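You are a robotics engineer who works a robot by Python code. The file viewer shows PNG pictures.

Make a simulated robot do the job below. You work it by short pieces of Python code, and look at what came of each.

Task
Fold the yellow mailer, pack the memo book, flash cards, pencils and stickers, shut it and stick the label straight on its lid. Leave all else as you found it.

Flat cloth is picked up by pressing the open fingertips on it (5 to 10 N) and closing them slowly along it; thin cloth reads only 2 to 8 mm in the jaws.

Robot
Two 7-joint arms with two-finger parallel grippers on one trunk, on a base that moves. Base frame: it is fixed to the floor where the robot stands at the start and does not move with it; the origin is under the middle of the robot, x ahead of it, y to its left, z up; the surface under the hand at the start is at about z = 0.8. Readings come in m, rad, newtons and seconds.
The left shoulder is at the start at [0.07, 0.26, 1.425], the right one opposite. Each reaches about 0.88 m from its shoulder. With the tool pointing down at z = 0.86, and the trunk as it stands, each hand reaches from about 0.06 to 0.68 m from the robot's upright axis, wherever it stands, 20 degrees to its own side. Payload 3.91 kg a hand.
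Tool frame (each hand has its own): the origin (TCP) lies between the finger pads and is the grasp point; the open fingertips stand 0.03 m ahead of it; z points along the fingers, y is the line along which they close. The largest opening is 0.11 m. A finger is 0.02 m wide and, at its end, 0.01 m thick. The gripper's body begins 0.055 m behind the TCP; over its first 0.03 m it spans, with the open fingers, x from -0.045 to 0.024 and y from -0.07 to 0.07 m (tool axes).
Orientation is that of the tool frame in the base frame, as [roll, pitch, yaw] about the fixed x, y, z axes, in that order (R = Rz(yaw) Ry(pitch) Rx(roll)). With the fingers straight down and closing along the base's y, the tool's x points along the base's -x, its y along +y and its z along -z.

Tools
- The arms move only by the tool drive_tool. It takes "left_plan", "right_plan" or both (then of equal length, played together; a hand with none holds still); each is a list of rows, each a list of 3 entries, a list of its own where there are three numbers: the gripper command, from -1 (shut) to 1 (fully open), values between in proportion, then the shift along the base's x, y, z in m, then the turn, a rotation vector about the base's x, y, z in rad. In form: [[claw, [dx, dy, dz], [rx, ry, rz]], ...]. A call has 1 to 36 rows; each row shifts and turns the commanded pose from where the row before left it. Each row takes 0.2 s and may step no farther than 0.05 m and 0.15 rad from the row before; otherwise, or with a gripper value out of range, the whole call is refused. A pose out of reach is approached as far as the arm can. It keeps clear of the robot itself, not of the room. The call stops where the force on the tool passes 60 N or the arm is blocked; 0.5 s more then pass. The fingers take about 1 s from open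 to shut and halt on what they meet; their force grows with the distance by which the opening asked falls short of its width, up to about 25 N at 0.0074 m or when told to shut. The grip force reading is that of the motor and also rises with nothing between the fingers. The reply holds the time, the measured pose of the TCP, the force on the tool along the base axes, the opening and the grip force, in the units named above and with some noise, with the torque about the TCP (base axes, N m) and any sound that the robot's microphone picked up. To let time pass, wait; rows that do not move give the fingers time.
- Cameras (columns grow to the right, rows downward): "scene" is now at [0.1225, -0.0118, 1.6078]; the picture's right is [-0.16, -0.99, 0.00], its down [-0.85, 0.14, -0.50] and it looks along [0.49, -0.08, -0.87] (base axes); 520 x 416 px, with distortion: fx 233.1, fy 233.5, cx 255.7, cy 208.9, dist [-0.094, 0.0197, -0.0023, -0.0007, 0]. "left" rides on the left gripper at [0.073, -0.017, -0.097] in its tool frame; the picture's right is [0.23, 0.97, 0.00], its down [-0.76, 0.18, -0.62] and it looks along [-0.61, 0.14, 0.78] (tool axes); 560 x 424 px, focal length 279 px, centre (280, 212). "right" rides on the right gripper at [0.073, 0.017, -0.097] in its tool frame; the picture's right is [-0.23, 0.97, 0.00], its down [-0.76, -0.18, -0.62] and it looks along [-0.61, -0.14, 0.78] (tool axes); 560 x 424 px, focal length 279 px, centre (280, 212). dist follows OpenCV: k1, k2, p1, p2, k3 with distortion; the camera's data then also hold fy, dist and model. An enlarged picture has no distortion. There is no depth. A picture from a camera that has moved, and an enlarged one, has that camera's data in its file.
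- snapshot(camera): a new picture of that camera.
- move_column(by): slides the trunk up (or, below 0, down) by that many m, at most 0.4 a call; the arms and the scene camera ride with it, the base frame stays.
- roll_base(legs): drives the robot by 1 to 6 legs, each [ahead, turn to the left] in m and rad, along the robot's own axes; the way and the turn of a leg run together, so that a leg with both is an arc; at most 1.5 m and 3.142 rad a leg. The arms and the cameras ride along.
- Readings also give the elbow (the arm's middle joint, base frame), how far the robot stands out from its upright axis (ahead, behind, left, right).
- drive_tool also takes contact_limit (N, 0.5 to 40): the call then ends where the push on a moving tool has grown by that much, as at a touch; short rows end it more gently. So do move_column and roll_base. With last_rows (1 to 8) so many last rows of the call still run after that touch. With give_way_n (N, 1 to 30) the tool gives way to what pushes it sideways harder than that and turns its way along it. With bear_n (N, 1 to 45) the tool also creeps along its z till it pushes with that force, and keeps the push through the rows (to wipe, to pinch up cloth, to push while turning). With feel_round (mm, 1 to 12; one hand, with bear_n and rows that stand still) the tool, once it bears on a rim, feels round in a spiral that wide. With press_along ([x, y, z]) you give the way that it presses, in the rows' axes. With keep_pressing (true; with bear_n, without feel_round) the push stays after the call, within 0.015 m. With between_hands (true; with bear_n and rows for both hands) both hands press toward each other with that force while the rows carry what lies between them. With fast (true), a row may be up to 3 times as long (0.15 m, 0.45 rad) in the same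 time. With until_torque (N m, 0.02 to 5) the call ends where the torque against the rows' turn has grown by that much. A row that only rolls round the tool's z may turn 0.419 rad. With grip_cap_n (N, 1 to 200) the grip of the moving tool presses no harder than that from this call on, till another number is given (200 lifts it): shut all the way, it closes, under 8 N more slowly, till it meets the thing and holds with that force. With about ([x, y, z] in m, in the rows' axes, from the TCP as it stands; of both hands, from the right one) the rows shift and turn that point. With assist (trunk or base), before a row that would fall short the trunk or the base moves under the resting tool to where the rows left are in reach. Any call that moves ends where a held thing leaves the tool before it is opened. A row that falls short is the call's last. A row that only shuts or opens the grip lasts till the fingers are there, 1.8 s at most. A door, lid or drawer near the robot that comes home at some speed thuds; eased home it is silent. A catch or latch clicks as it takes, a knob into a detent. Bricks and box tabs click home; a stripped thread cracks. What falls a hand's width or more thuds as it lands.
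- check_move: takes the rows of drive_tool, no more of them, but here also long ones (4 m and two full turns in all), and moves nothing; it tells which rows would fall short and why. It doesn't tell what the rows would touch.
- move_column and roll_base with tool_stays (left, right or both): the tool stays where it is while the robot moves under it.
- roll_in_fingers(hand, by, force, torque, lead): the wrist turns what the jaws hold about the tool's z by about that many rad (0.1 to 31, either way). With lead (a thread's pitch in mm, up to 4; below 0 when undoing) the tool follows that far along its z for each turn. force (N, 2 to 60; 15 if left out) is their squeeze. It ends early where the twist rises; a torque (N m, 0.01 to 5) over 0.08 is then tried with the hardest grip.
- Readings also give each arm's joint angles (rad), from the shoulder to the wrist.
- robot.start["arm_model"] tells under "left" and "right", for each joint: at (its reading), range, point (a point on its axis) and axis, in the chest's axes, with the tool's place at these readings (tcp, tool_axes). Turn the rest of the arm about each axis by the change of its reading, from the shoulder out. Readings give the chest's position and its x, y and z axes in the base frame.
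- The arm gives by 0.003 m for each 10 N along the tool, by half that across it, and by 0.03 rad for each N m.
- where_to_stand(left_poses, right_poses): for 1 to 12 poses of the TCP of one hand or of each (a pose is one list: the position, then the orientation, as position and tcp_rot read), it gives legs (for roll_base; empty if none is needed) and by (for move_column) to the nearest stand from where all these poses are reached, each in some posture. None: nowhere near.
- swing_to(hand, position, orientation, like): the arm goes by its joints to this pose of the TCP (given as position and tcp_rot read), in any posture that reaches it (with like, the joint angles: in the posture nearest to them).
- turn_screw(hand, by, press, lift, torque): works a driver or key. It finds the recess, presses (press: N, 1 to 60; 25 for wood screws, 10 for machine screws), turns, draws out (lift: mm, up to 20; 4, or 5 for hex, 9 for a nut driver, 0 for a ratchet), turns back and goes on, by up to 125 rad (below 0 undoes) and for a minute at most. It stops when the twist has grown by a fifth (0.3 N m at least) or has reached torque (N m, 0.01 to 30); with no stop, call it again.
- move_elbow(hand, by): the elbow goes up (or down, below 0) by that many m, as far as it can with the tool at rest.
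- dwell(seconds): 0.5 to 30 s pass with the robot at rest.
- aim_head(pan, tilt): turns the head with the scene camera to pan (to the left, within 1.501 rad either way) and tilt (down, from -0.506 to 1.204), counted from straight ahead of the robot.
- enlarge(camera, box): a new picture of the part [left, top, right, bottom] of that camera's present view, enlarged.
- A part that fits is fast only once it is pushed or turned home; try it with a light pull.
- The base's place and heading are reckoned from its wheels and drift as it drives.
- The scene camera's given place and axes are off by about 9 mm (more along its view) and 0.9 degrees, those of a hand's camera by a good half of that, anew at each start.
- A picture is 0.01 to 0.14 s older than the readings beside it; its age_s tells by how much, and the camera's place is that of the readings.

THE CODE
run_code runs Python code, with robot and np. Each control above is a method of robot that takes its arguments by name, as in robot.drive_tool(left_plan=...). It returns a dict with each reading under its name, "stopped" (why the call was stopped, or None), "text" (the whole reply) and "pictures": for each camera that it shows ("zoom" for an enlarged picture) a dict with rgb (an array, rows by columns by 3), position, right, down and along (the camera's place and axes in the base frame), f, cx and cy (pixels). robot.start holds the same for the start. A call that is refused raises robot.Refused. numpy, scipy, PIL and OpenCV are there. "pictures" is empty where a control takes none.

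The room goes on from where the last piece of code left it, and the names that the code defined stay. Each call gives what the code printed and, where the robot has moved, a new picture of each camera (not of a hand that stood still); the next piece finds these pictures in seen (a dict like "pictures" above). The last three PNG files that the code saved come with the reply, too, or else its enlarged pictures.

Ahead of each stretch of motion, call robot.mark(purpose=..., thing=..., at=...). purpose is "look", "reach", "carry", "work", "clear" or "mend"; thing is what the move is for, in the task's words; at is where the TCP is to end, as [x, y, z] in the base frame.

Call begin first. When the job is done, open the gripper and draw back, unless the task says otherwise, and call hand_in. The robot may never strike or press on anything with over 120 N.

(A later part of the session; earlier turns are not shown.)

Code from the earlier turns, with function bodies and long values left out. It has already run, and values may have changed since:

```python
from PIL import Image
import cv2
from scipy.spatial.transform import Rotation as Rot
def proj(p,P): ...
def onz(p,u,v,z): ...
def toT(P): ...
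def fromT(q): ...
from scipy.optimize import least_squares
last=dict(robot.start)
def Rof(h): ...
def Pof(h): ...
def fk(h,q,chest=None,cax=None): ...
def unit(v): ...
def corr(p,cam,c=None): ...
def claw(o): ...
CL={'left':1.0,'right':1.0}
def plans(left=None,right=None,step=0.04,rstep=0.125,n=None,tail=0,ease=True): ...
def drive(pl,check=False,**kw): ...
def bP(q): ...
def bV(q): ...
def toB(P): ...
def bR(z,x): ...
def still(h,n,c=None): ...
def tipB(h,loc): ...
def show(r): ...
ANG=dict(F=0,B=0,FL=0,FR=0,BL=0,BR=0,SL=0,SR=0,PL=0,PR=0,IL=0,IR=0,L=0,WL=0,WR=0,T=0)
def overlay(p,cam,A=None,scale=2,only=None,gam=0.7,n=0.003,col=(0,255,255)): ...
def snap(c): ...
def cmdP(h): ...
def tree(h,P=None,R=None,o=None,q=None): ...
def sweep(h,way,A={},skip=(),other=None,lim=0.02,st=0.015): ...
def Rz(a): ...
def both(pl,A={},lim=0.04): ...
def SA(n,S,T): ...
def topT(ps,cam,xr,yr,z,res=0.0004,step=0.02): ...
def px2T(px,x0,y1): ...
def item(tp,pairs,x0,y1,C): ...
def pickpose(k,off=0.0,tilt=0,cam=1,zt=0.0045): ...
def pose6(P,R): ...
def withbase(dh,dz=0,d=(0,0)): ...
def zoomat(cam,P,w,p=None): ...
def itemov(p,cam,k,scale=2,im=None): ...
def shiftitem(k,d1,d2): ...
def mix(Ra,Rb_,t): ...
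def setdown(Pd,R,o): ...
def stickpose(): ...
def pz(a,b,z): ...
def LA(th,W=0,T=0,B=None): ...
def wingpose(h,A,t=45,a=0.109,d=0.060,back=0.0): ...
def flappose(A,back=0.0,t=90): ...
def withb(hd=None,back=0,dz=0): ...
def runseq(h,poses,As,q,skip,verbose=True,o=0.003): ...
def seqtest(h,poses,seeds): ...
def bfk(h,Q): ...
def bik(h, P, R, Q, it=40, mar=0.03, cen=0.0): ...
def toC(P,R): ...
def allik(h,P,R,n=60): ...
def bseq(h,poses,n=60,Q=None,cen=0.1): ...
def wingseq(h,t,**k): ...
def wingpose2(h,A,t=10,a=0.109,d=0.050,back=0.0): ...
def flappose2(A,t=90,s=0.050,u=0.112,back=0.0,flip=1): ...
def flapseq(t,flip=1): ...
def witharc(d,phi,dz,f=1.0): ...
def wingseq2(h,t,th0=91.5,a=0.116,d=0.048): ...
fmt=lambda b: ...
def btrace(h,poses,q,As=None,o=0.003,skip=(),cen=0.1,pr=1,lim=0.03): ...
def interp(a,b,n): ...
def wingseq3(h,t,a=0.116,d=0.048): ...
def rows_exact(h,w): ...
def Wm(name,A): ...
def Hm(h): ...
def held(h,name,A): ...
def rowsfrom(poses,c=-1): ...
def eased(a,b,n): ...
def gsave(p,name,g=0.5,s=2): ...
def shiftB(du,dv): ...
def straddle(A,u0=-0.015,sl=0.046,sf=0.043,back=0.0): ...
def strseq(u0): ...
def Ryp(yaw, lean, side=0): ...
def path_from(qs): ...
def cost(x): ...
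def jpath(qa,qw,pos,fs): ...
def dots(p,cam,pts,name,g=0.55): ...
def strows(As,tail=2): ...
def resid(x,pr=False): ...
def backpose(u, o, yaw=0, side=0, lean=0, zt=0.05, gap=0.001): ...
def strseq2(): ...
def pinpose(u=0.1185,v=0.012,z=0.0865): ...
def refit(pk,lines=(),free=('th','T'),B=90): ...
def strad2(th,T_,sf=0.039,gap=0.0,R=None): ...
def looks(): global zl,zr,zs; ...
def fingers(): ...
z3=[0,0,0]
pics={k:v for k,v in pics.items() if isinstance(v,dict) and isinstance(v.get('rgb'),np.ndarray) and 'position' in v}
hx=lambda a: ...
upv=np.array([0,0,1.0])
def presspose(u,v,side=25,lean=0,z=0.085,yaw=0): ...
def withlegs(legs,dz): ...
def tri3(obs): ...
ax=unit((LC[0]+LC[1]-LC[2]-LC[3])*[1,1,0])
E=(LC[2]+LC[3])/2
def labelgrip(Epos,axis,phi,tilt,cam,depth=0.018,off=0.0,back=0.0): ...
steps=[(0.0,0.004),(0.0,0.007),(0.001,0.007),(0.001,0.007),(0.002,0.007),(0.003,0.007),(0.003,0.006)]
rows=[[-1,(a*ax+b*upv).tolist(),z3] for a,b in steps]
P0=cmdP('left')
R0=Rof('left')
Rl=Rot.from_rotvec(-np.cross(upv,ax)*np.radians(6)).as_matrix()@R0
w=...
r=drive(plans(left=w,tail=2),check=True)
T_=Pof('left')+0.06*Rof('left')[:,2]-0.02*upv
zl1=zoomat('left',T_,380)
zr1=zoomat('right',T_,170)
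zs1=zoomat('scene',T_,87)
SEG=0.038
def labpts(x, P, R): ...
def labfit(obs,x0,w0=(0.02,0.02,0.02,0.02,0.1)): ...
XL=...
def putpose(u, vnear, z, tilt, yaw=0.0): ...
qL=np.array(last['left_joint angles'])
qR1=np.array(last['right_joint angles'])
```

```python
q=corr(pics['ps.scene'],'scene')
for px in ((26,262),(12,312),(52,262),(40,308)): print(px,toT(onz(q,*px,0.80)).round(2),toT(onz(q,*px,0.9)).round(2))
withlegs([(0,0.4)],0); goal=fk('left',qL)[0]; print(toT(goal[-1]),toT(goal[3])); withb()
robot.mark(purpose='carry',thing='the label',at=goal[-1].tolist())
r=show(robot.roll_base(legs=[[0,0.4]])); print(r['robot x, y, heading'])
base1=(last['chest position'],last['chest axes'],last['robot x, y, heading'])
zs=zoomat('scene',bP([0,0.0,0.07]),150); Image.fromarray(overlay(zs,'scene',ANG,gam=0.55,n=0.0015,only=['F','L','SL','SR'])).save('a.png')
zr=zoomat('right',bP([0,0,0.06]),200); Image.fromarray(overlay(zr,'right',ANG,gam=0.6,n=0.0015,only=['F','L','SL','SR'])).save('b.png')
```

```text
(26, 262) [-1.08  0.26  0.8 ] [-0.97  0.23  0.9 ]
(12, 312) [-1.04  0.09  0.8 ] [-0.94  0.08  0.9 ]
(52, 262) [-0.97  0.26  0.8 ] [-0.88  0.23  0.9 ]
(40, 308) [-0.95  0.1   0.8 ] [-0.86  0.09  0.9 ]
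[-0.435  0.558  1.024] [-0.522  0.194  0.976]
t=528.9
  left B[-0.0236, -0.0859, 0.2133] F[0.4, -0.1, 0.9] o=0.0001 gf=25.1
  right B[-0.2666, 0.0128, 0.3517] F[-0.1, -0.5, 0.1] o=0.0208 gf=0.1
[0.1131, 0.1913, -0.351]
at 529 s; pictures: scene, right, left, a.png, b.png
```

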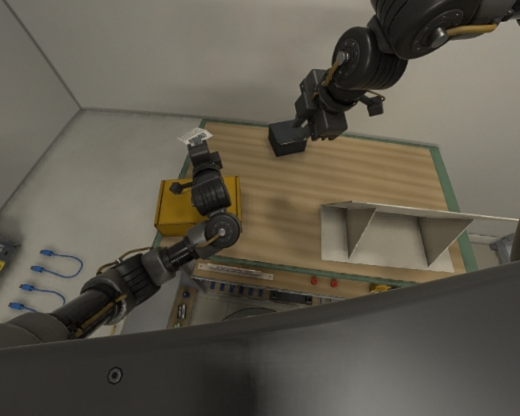

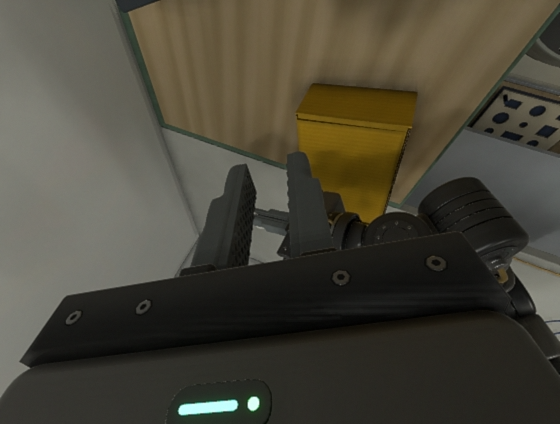

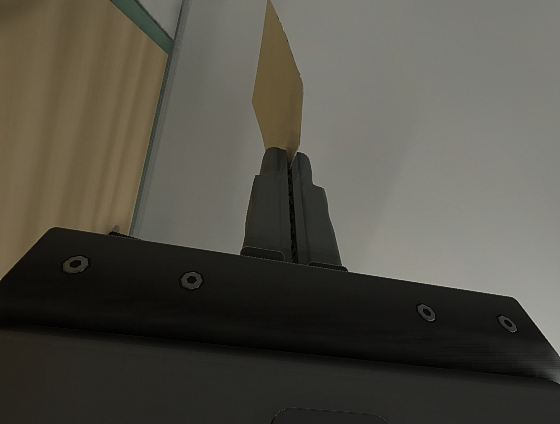

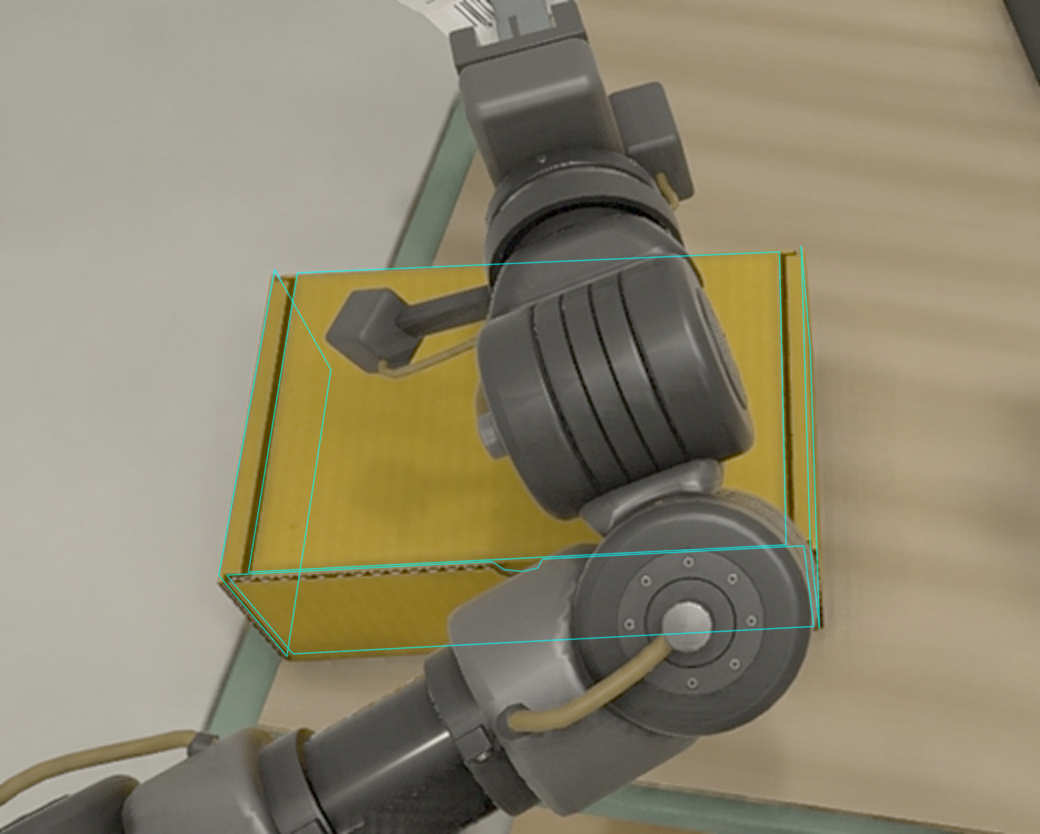

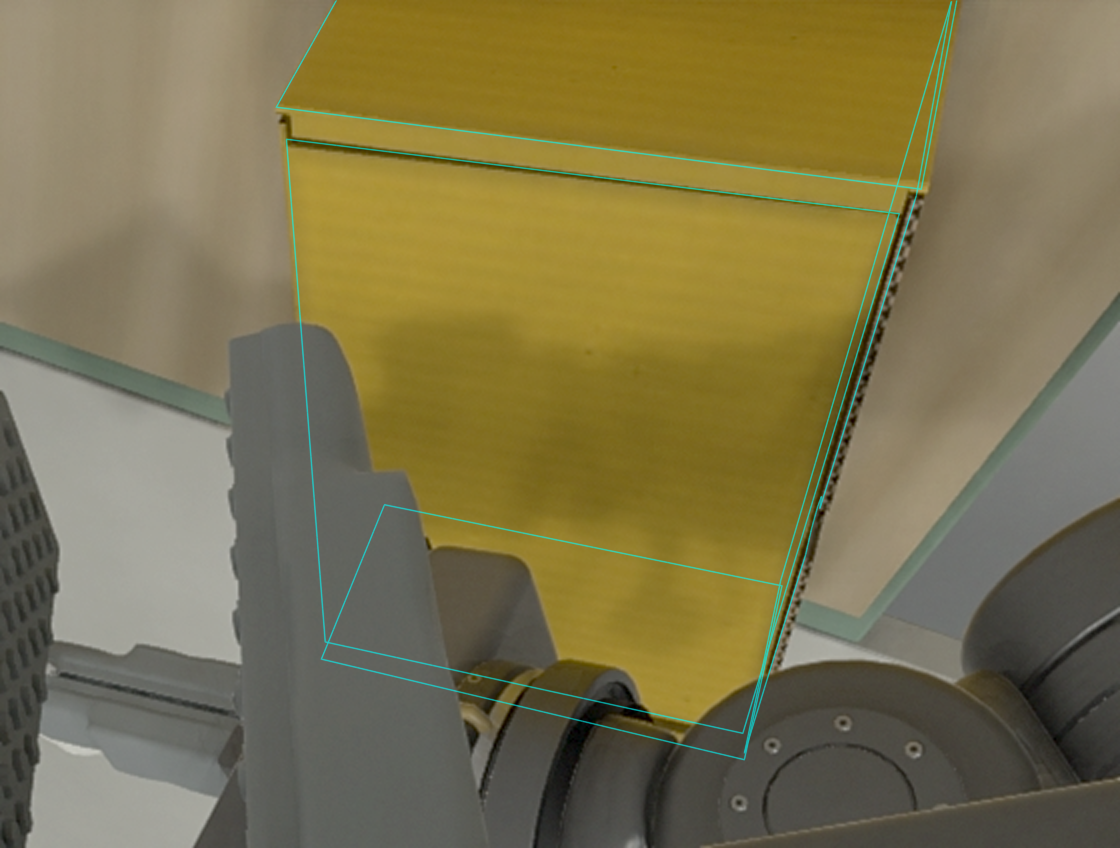

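```python
shiftB(0,0.001); UL=-0.019; TP=10
Ph,Rh_=putpose(UL,0.046,0.146,TP); print(toB(Ph),toB(labpts(XL,Ph,Rh_).reshape(-1,3)).round(4))
wl=[(bP([-0.012,-0.0,0.195]),mix(Rof('left'),Rh_,0.6),-1),(Ph,Rh_,-1)]
Rv=bR((0,0,-1),(0,-1,0)); Pv=bP([UL,-0.045,0.215])
wr=[(bP([-0.17,-0.03,0.30]),mix(Rof('right'),Rv,0.6),claw(0.028)),(Pv,Rv,claw(0.03))]
sweep('left',wl+[(*putpose(UL,0.054,0.102,TP),-1),(*putpose(UL,0.11,0.105,TP),-1)],ANG,lim=0.04)
sweep('right',wr+[(bP([UL,-0.04,0.115]),Rv,claw(0.03)),(bP([UL,0.045,0.115]),Rv,claw(0.03))],ANG,skip=('L',),lim=0.06)
pl=plans(left=wl,right=wr); print(len(pl['left_plan']),robot.check_move(**pl)['text']); both(pl)
print(robot.check_move(left_plan=rows_exact('left',wl+[(*putpose(UL,0.054,0.102,TP),-1),(*putpose(UL,0.11,0.105,TP),-1),(*putpose(UL+0.05,0.14,0.12,TP),-1)]),right_plan=rows_exact('right',wr+[(bP([UL,-0.04,0.115]),Rv,0),(bP([UL,-0.04,0.112]),Rv,0),(bP([UL,0.045,0.112]),Rv,0)]))['text'])
```

```text
[-0.004  0.058  0.148] [[ 0.019  0.046  0.146]
 [-0.057  0.046  0.146]
 [ 0.019  0.009  0.139]
 [-0.057  0.009  0.139]
 [ 0.019 -0.026  0.123]
 [-0.057 -0.026  0.123]
 [ 0.019 -0.058  0.103]
 [-0.057 -0.058  0.103]]
left ik 0.000 q [ 0.27  0.65 -1.58  2.11  1.04 -0.35 -1.28] [(5, 'f-', 'L', 'seg2'), (6, 'f-', 'F', 'seg2'), (8, 'f-', 'T', 'seg2'), (15, 'f+', 'L', 'seg2'), (17, 'f+', 'F', 'seg3'), (20, 'f+', 'T', 'seg3')]
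right ik 0.010 q [ 1.45 -0.27 -1.8   1.18 -1.34 -0.04 -0.03] [(21, 'f+', 'T', 'seg3'), (21, 'f-', 'T', 'seg3'), (23, 'f+', 'F', 'seg3'), (23, 'f-', 'F', 'seg3'), (27, 'f+', 'B', 'seg2'), (27, 'f-', 'B', 'seg2')]
13 every row is in reach
hand to hand mm [159, 164, 158, 150, 144, 140, 140, 128, 100, 78, 67, 65, 68]
every row is in reach
at 529 s; pictures: scene
```

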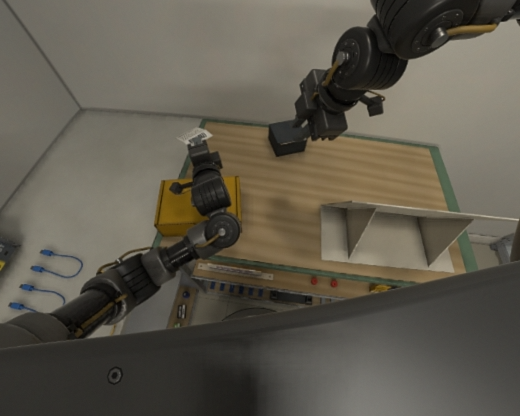

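```python
robot.mark(purpose='carry',thing='the label',at=Ph.tolist())
for h in ('left','right'): pl[h+'_plan']+=[[pl[h+'_plan'][-1][0],z3,z3]]*2
r=drive(pl,check=True); print(r['left_joint angles'],r['right_joint angles'],toT(r['left_elbow']))
def labover(p,cam,name,g=0.6):
    im=overlay(p,cam,ANG,gam=g,n=0.0,only=['F','L','SL','SR']); L=labpts(XL,Pof('left'),Rof('left')); uv,_=proj(corr(p,cam),L.reshape(-1,3))
    for u in (uv+0.5)*2-0.5: cv2.circle(im,(int(round(u[0])),int(round(u[1]))),2,(255,0,0),-1)
    Image.fromarray(im).save(name)
zs=zoomat('scene',bP([0,0.0,0.09]),135); labover(zs,'scene','a.png')
pR=snap('right'); labover(pR,'right','b.png')
pL=snap('left'); labover(pL,'left','c.png')
```

```text
t=533.1
  left B[-0.0032, 0.059, 0.1491] F[0.1, -0.2, 0.2] o=0.0001 gf=24.9
  right B[-0.0188, -0.0467, 0.2171] F[0.0, -0.1, -0.0] o=0.0297 gf=0.0
[0.318, 0.634, -1.344, 2.138, 0.798, -0.504, -1.203] [1.772, -0.356, -2.119, 0.932, -1.157, 0.511, -0.131] [-0.705  0.039  0.99 ]
at 533 s; pictures: scene, right, left, a.png, b.png, c.png
```

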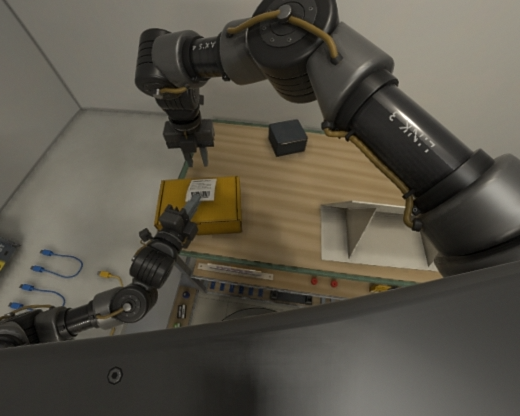

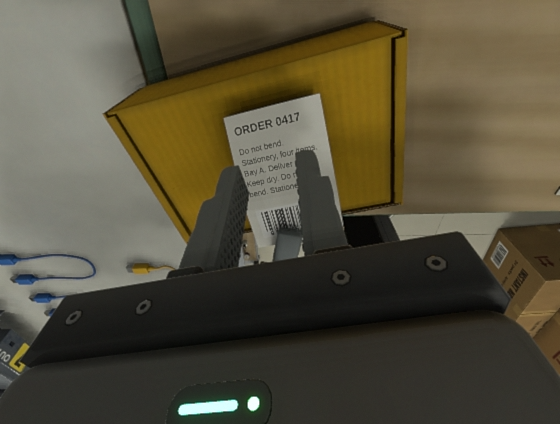

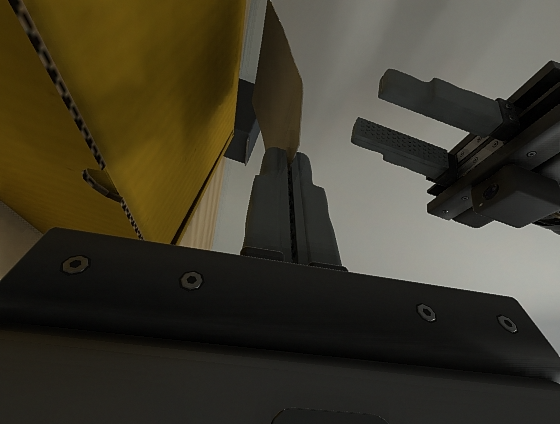

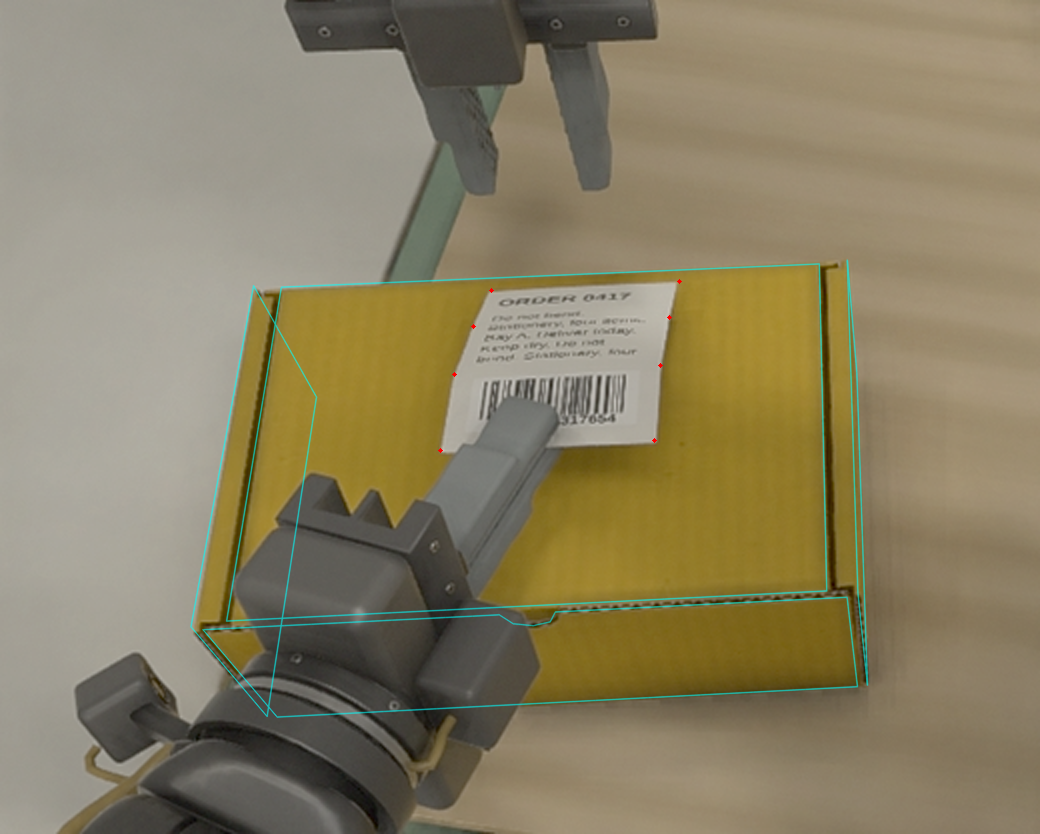

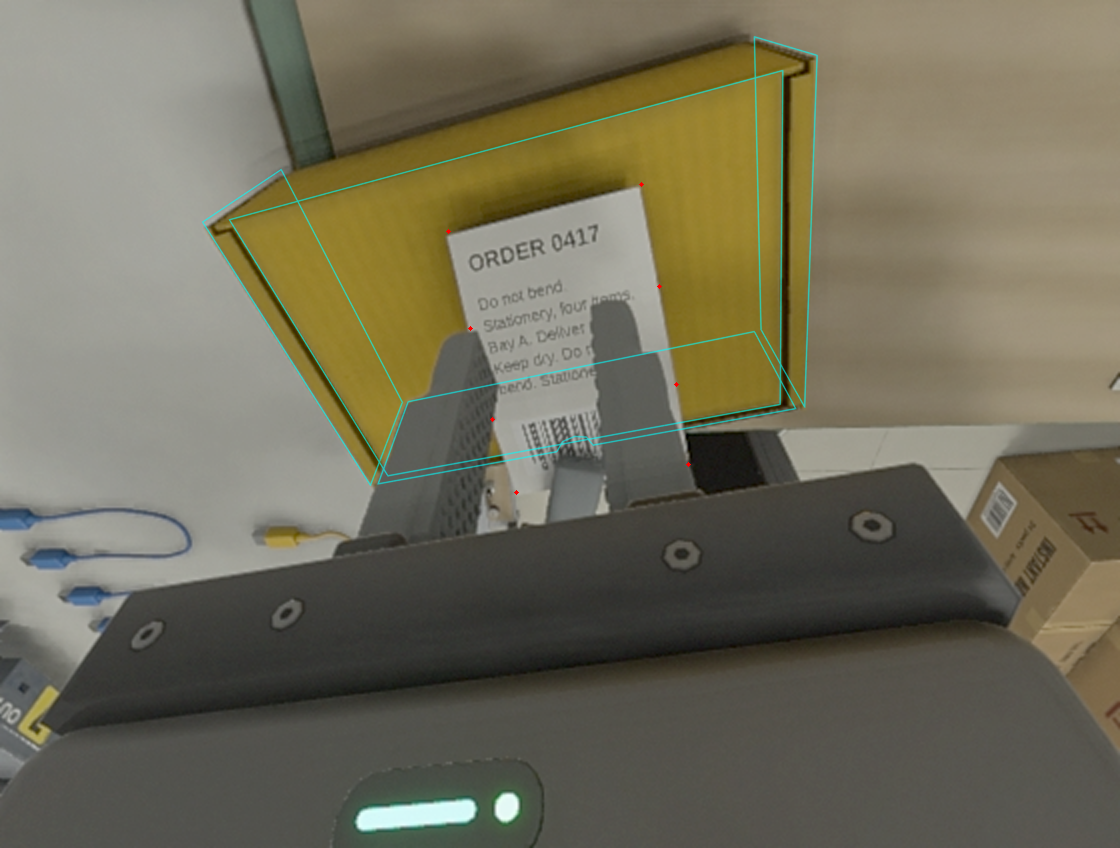

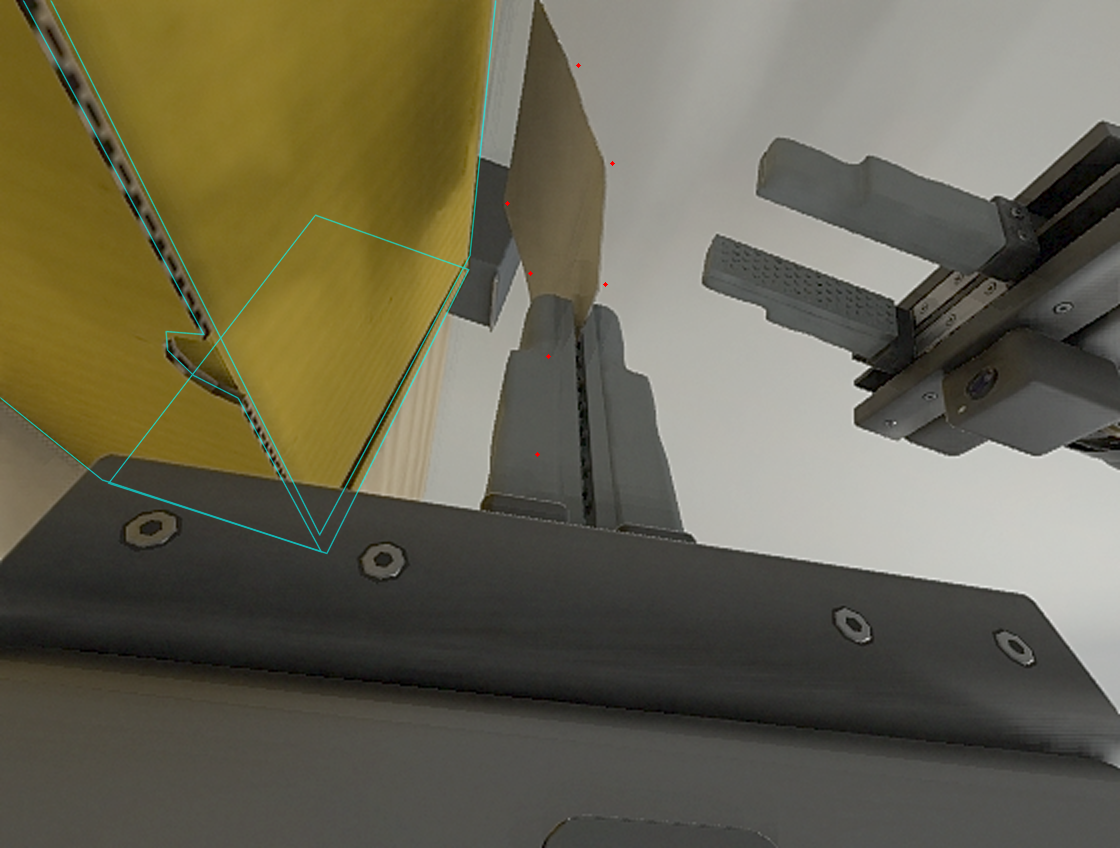

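```python
def topB(p,cam,z,ur=(0.135,-0.135),vr=(-0.1,0.1),res=0.00025,g=0.6):
    U,V=np.meshgrid(np.arange(ur[0],ur[1],-res),np.arange(vr[0],vr[1],res)); X=bP(np.stack([U,V,np.full_like(U,z)],-1).reshape(-1,3))
    uv,_=proj(corr(p,cam),X); return cv2.remap((255*(p['rgb']/255.)**g).astype('u1'),uv[:,0].reshape(U.shape).astype('f4'),uv[:,1].reshape(U.shape).astype('f4'),cv2.INTER_CUBIC)
def grid(im,ur=(0.135,-0.135),vr=(-0.1,0.1),res=0.00025,us=(0.1145,-0.1145,UL+0.038,UL-0.038),vs=(-0.08,0.078,-0.058,0.056)):
    im=im.copy(); ov=im.copy()
    for u in us: x=int(round((ur[0]-u)/res)); cv2.line(ov,(x,0),(x,im.shape[0]),(0,255,255),1)
    for v in vs: y=int(round((v-vr[0])/res)); cv2.line(ov,(0,y),(im.shape[1],y),(0,255,255),1)
    return cv2.addWeighted(im,0.55,ov,0.45,0)
zr=zoomat('right',bP([0,-0.02,0.09]),340)
L=labpts(XL,Pof('left'),Rof('left')); print(toB(L.reshape(-1,3)).round(4))
Image.fromarray(grid(topB(zr,'right',0.0845))).save('a.png'); Image.fromarray(grid(topB(zr,'right',toB(L[3,0])[2]))).save('b.png'); Image.fromarray(grid(topB(zs,'scene',0.0845))).save('c.png')
```

```text
[[ 0.02   0.047  0.147]
 [-0.056  0.047  0.147]
 [ 0.02   0.009  0.14 ]
 [-0.056  0.01   0.141]
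 [ 0.02  -0.025  0.123]
 [-0.056 -0.025  0.124]
 [ 0.019 -0.057  0.104]
 [-0.057 -0.057  0.104]]
at 533 s; pictures: a.png, b.png, c.png
```

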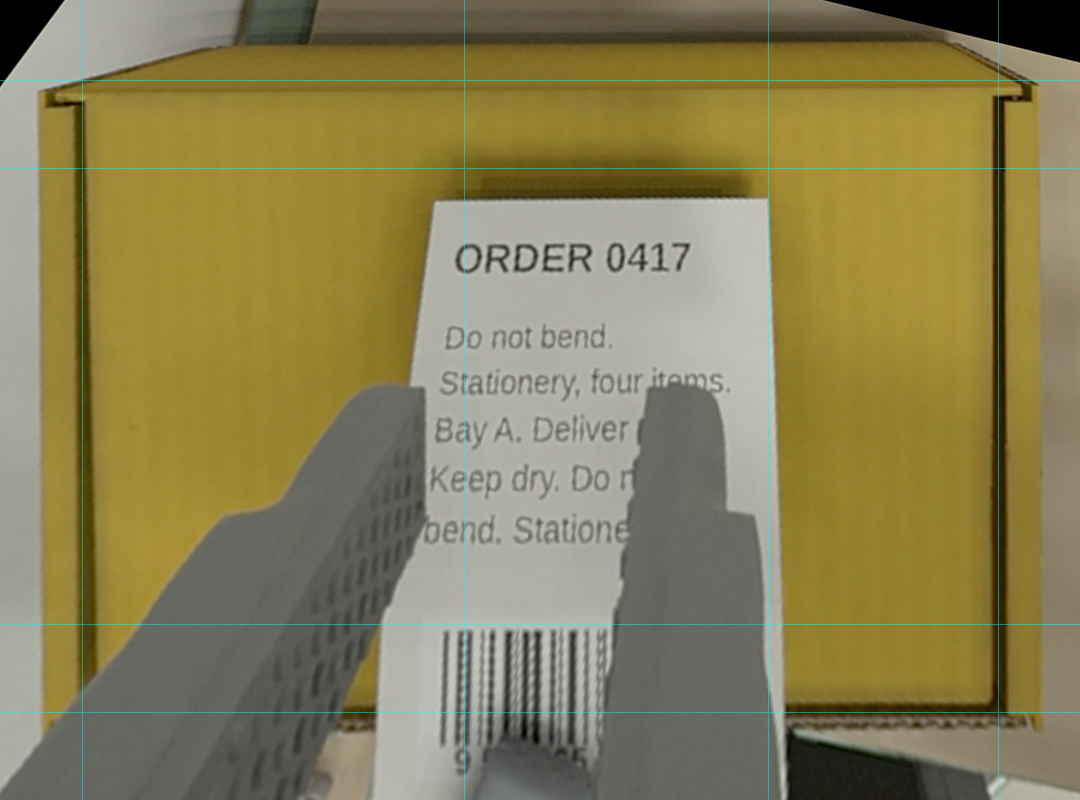

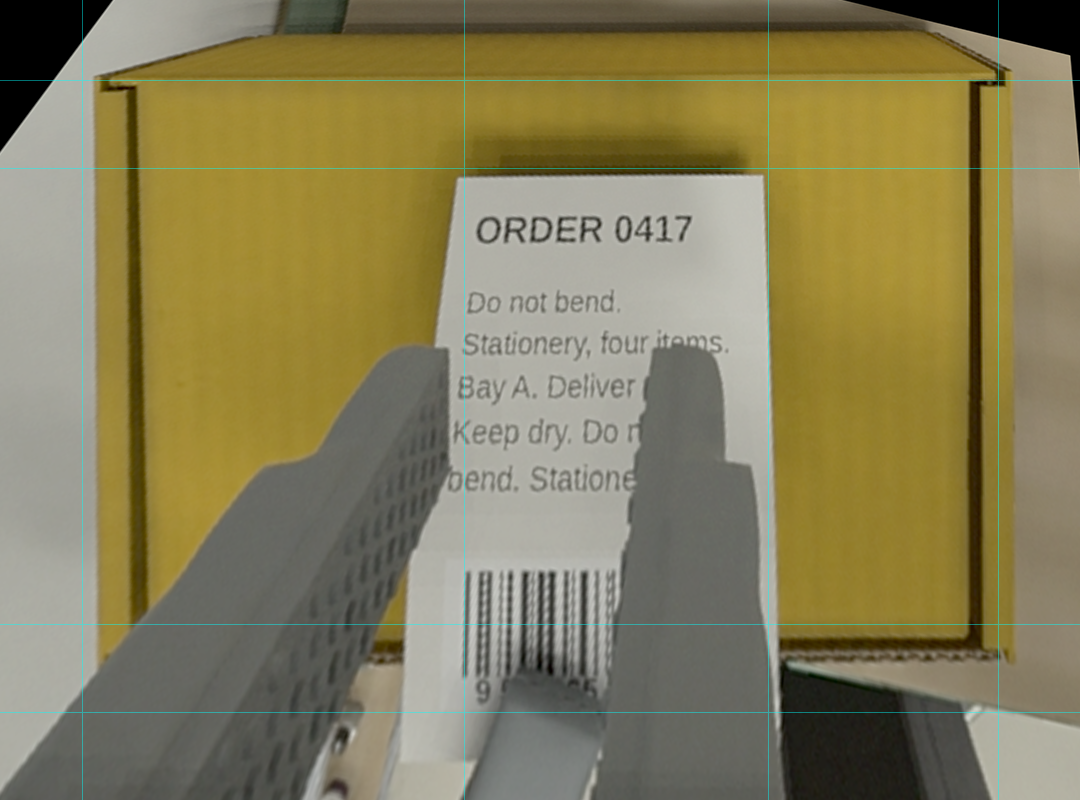

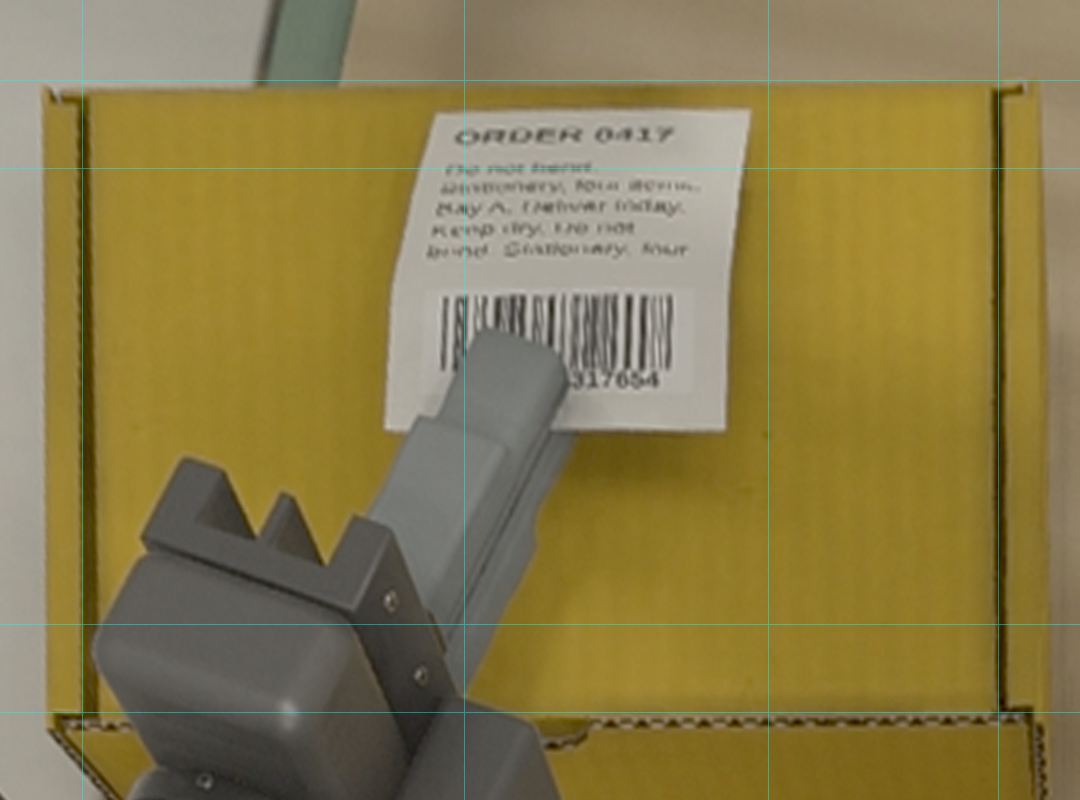

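```python
steps=[(-0.0008,-0.0010,-0.006),(-0.0005,-0.0005,-0.008),(0,0,-0.0055),(0,0.0025,-0.005),(0,0.002,-0.005),(0,0.0018,-0.005),(0,0.0010,-0.005),(0,0.0007,-0.0045)]
lp=[[-1,bV(s).tolist(),z3] for s in steps]
rp=plans(right=[(bP([UL,-0.040,0.139]),Rv,claw(0.03))],n=len(lp))['right_plan']
robot.mark(purpose='carry',thing='the label',at=(Pof('left')+bV(np.sum(steps,0))).tolist())
r=drive({'left_plan':lp+still('left',1),'right_plan':rp+still('right',1,rp[-1][0])},check=True)
print(toB(labpts(XL,Pof('left'),Rof('left'))[0]).round(4))
zs=zoomat('scene',bP([0,0.0,0.09]),135); Image.fromarray(grid(topB(zs,'scene',0.0845))).save('a.png')
pR=snap('right'); Image.fromarray(grid(topB(pR,'right',0.0845))).save('b.png')
zl=zoomat('left',bP([UL,0.01,0.095]),300); gsave(zl,'c.png',0.6)
```

```text
t=535.1
  left B[-0.004, 0.0664, 0.1043] F[1.0, -0.2, 0.0] o=0.0001 gf=24.8
  right B[-0.0184, -0.0389, 0.1377] F[-0.1, -0.0, -0.4] o=0.0297 gf=0.0
[[ 0.019  0.054  0.102]
 [-0.057  0.054  0.102]]
at 535 s; pictures: scene, right, left, a.png, b.png, c.png
```

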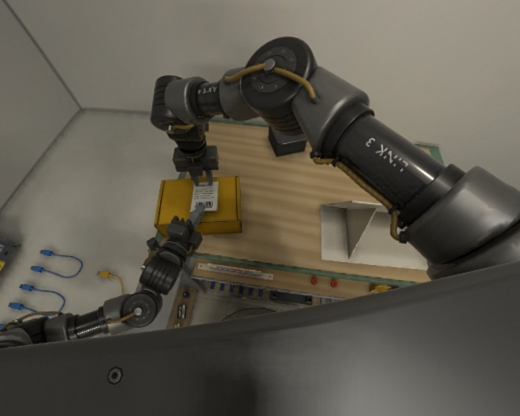

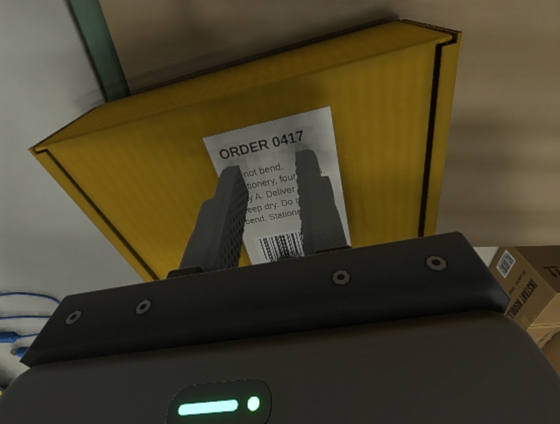

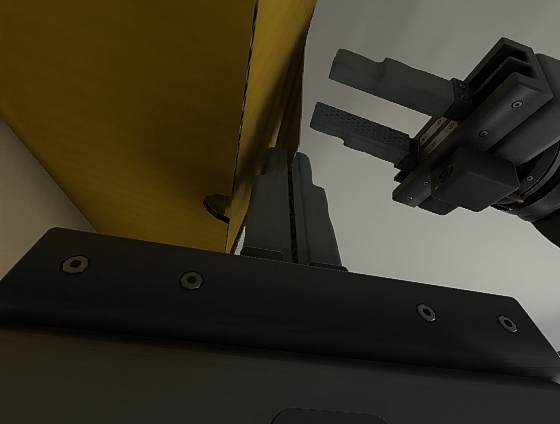

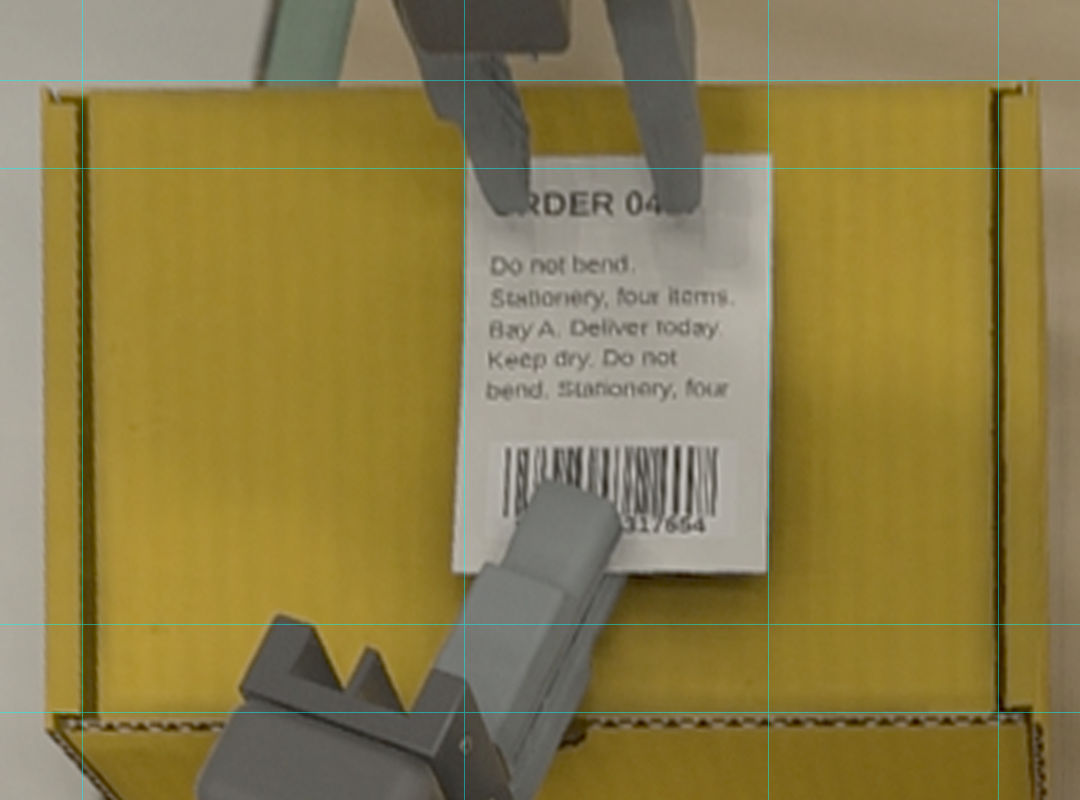

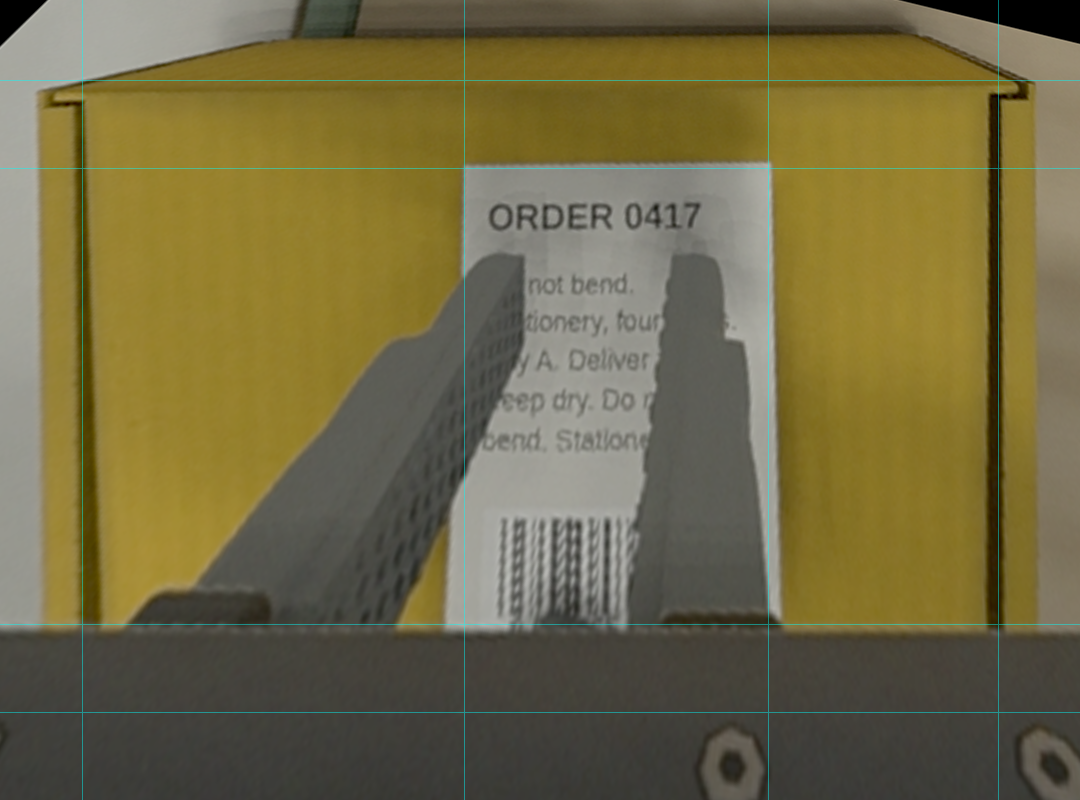

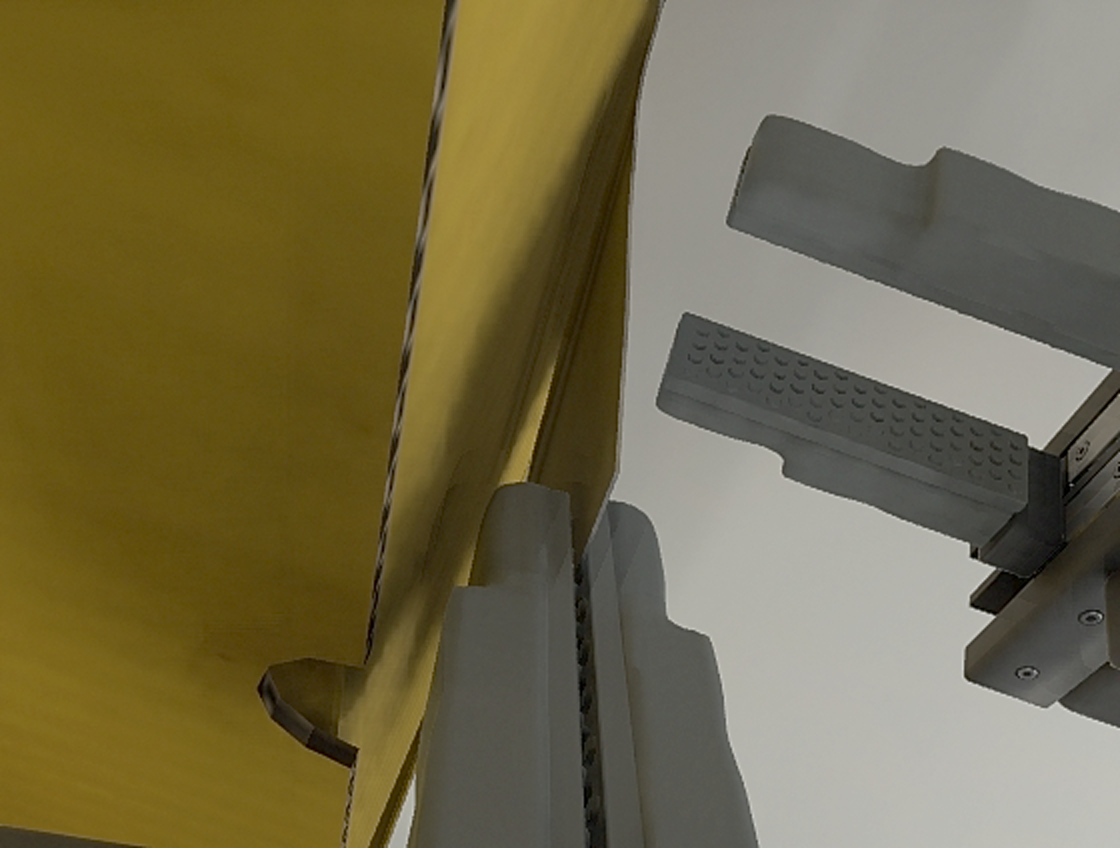

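```python
robot.mark(purpose='work',thing='the label',at=bP([UL,-0.041,0.114]).tolist())
c=CL['right']
r=drive({'right_plan':[[c,bV([-0.0005,-0.001,-0.010]).tolist(),z3],[c,bV([0,-0.001,-0.008]).tolist(),z3]]},check=True)
r=drive({'right_plan':still('right',12)},bear_n=12,keep_pressing=True)
print(tipB('right',(0,0,0.03)),r['right_ft_torque'],r['right_mean force'])
zs=zoomat('scene',bP([0,0.0,0.09]),135); Image.fromarray(grid(topB(zs,'scene',0.0845))).save('a.png')
zl=zoomat('left',bP([UL,0.01,0.095]),300); gsave(zl,'c.png',0.6)
```

```text
t=536.0
  left B[-0.004, 0.0661, 0.1043] F[0.2, -0.6, -0.3] o=0.0001 gf=24.8
  right B[-0.0211, -0.0407, 0.1202] F[-0.3, 0.6, 0.0] o=0.0297 gf=0.0
t=538.5
  left B[-0.0041, 0.0659, 0.1046] F[0.9, -2.3, -0.6] o=0.0001 gf=25.2
  right B[-0.0192, -0.0403, 0.1151] F[-1.5, 1.0, 10.6] o=0.0297 gf=0.1
  > right_still pressing with: 12
[-0.019 -0.04   0.085] [0.06, 0.08, 0.01] [-1.57, -0.92, 10.61]
at 539 s; pictures: scene, right, a.png, c.png
```

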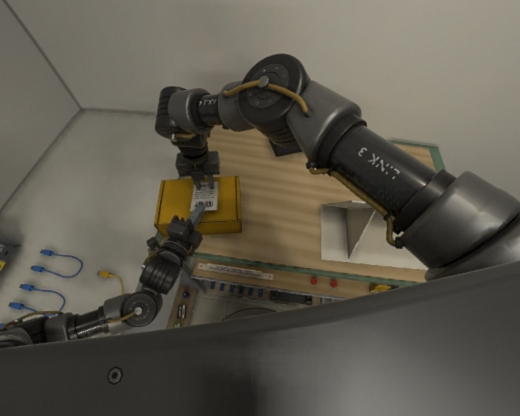

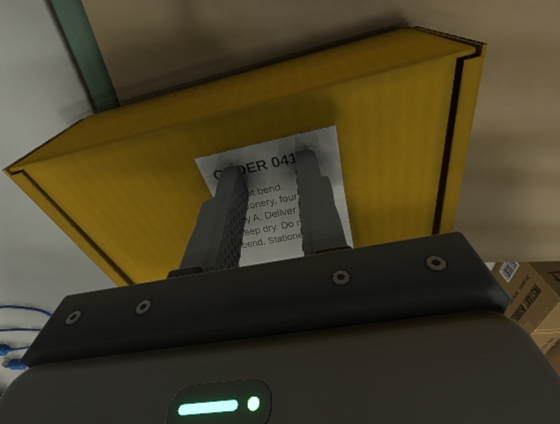

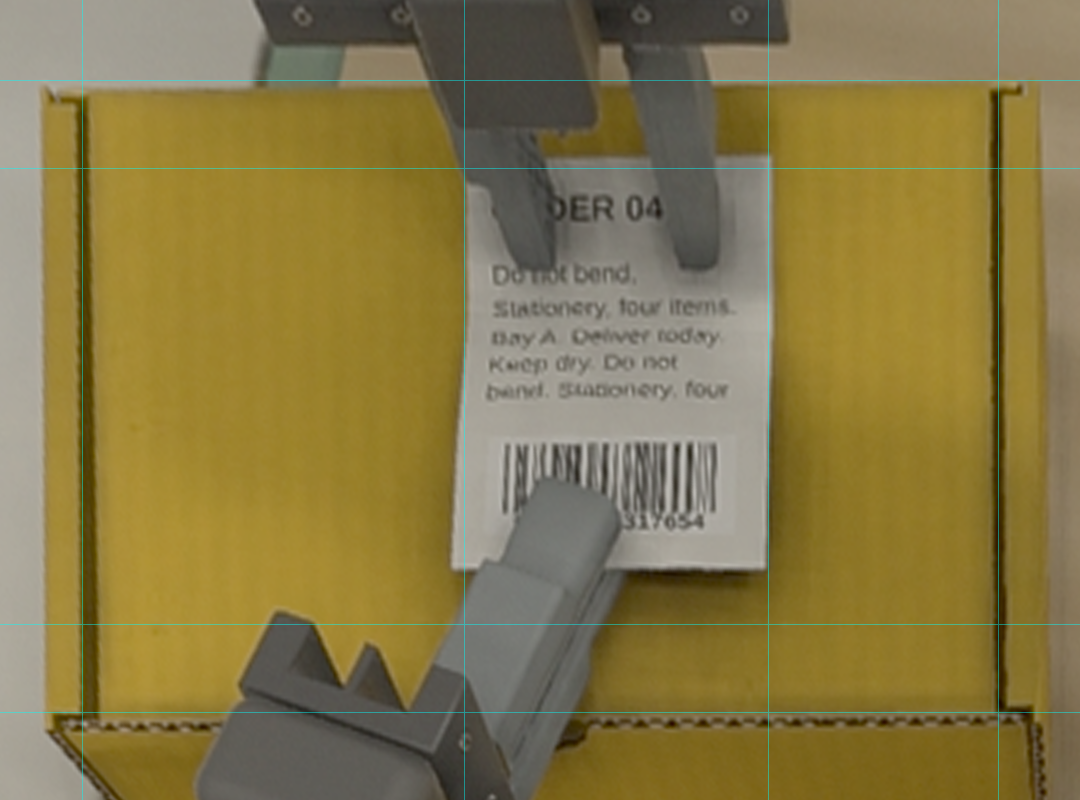

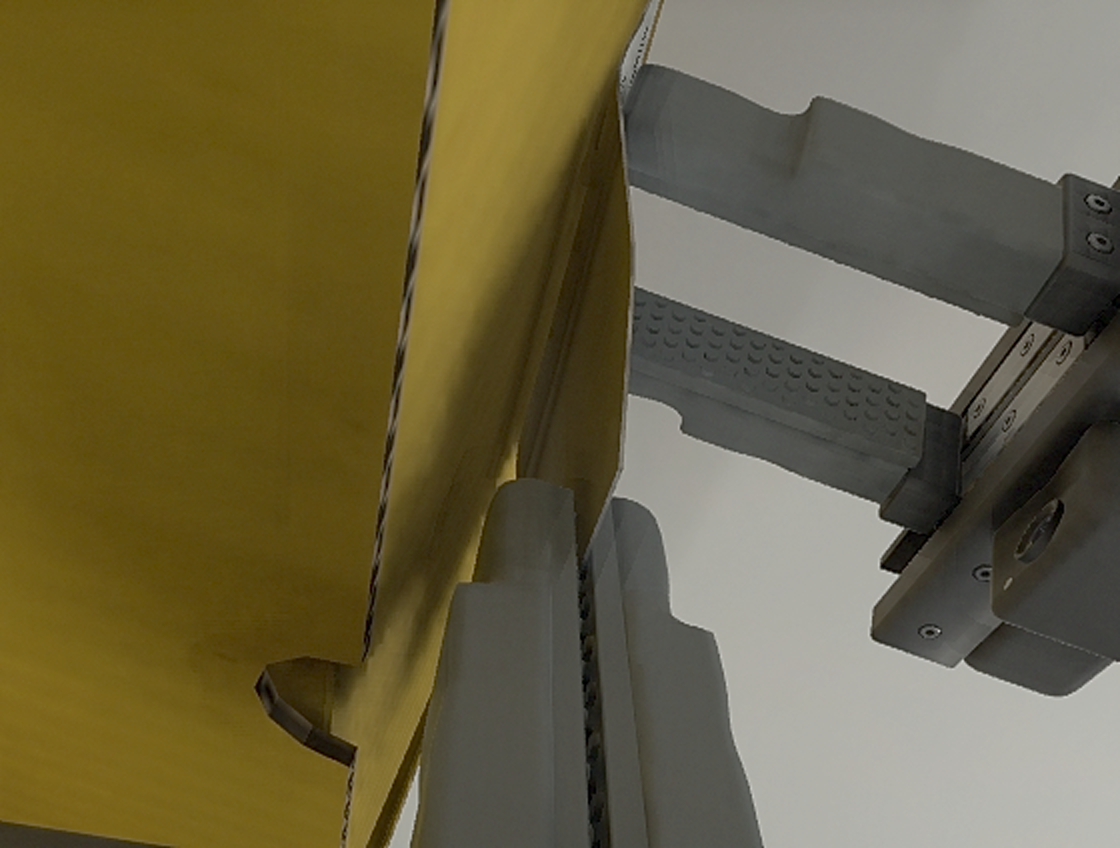

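```python
P0,R0=Pof('left'),Rof('left'); bk=-unit(R0[:,2]*[1,1,0])
P1=P0+0.003*upv
w=[(P1,R0,claw(0.010),1),(P1,R0,claw(0.010),2),(P1+0.03*bk+0.002*upv,R0,claw(0.011),3),(P1+0.05*bk+bV([0.04,0,0.025]),R0,claw(0.03),2),(bP([0.20,0.10,0.20]),Rz(-0.25)@R0,claw(0.06),4)]
sweep('left',w,ANG,lim=0.03,other=tree('right'))
pl=plans(left=w,ease=False); print([round((x[0]+1)*0.055,3) for x in pl['left_plan']])
robot.mark(purpose='clear',thing='the label',at=w[-1][0].tolist())
r=drive(pl,check=True); print(r['left_joint angles'],toT(r['left_elbow']))
zs=zoomat('scene',bP([0,0.0,0.09]),135); Image.fromarray(grid(topB(zs,'scene',0.0845))).save('a.png'); gsave(zs,'b.png',0.7)
```

```text
left ik 0.000 q [ 0.42  1.36 -1.32  2.14  0.47  0.07 -0.58] [(3, 'f-', 'F', 'seg2'), (3, 'f-', 'L', 'seg0'), (6, 'f-', 'T', 'seg2')]
[0.009, 0.01, 0.01, 0.01, 0.011, 0.011, 0.016, 0.024, 0.032, 0.039, 0.046, 0.053, 0.06]
t=541.8
  left B[0.2012, 0.104, 0.1972] F[-0.0, -0.4, -0.3] o=0.0597 gf=0.1
  right B[-0.0191, -0.0402, 0.1151] F[-0.7, 1.0, 12.4] o=0.0297 gf=0.1
  > right_still pressing with: 12
[0.391, 1.361, -1.304, 2.14, 0.473, 0.086, -0.579] [-0.851 -0.059  1.199]
at 542 s; pictures: scene, left, a.png, b.png
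```

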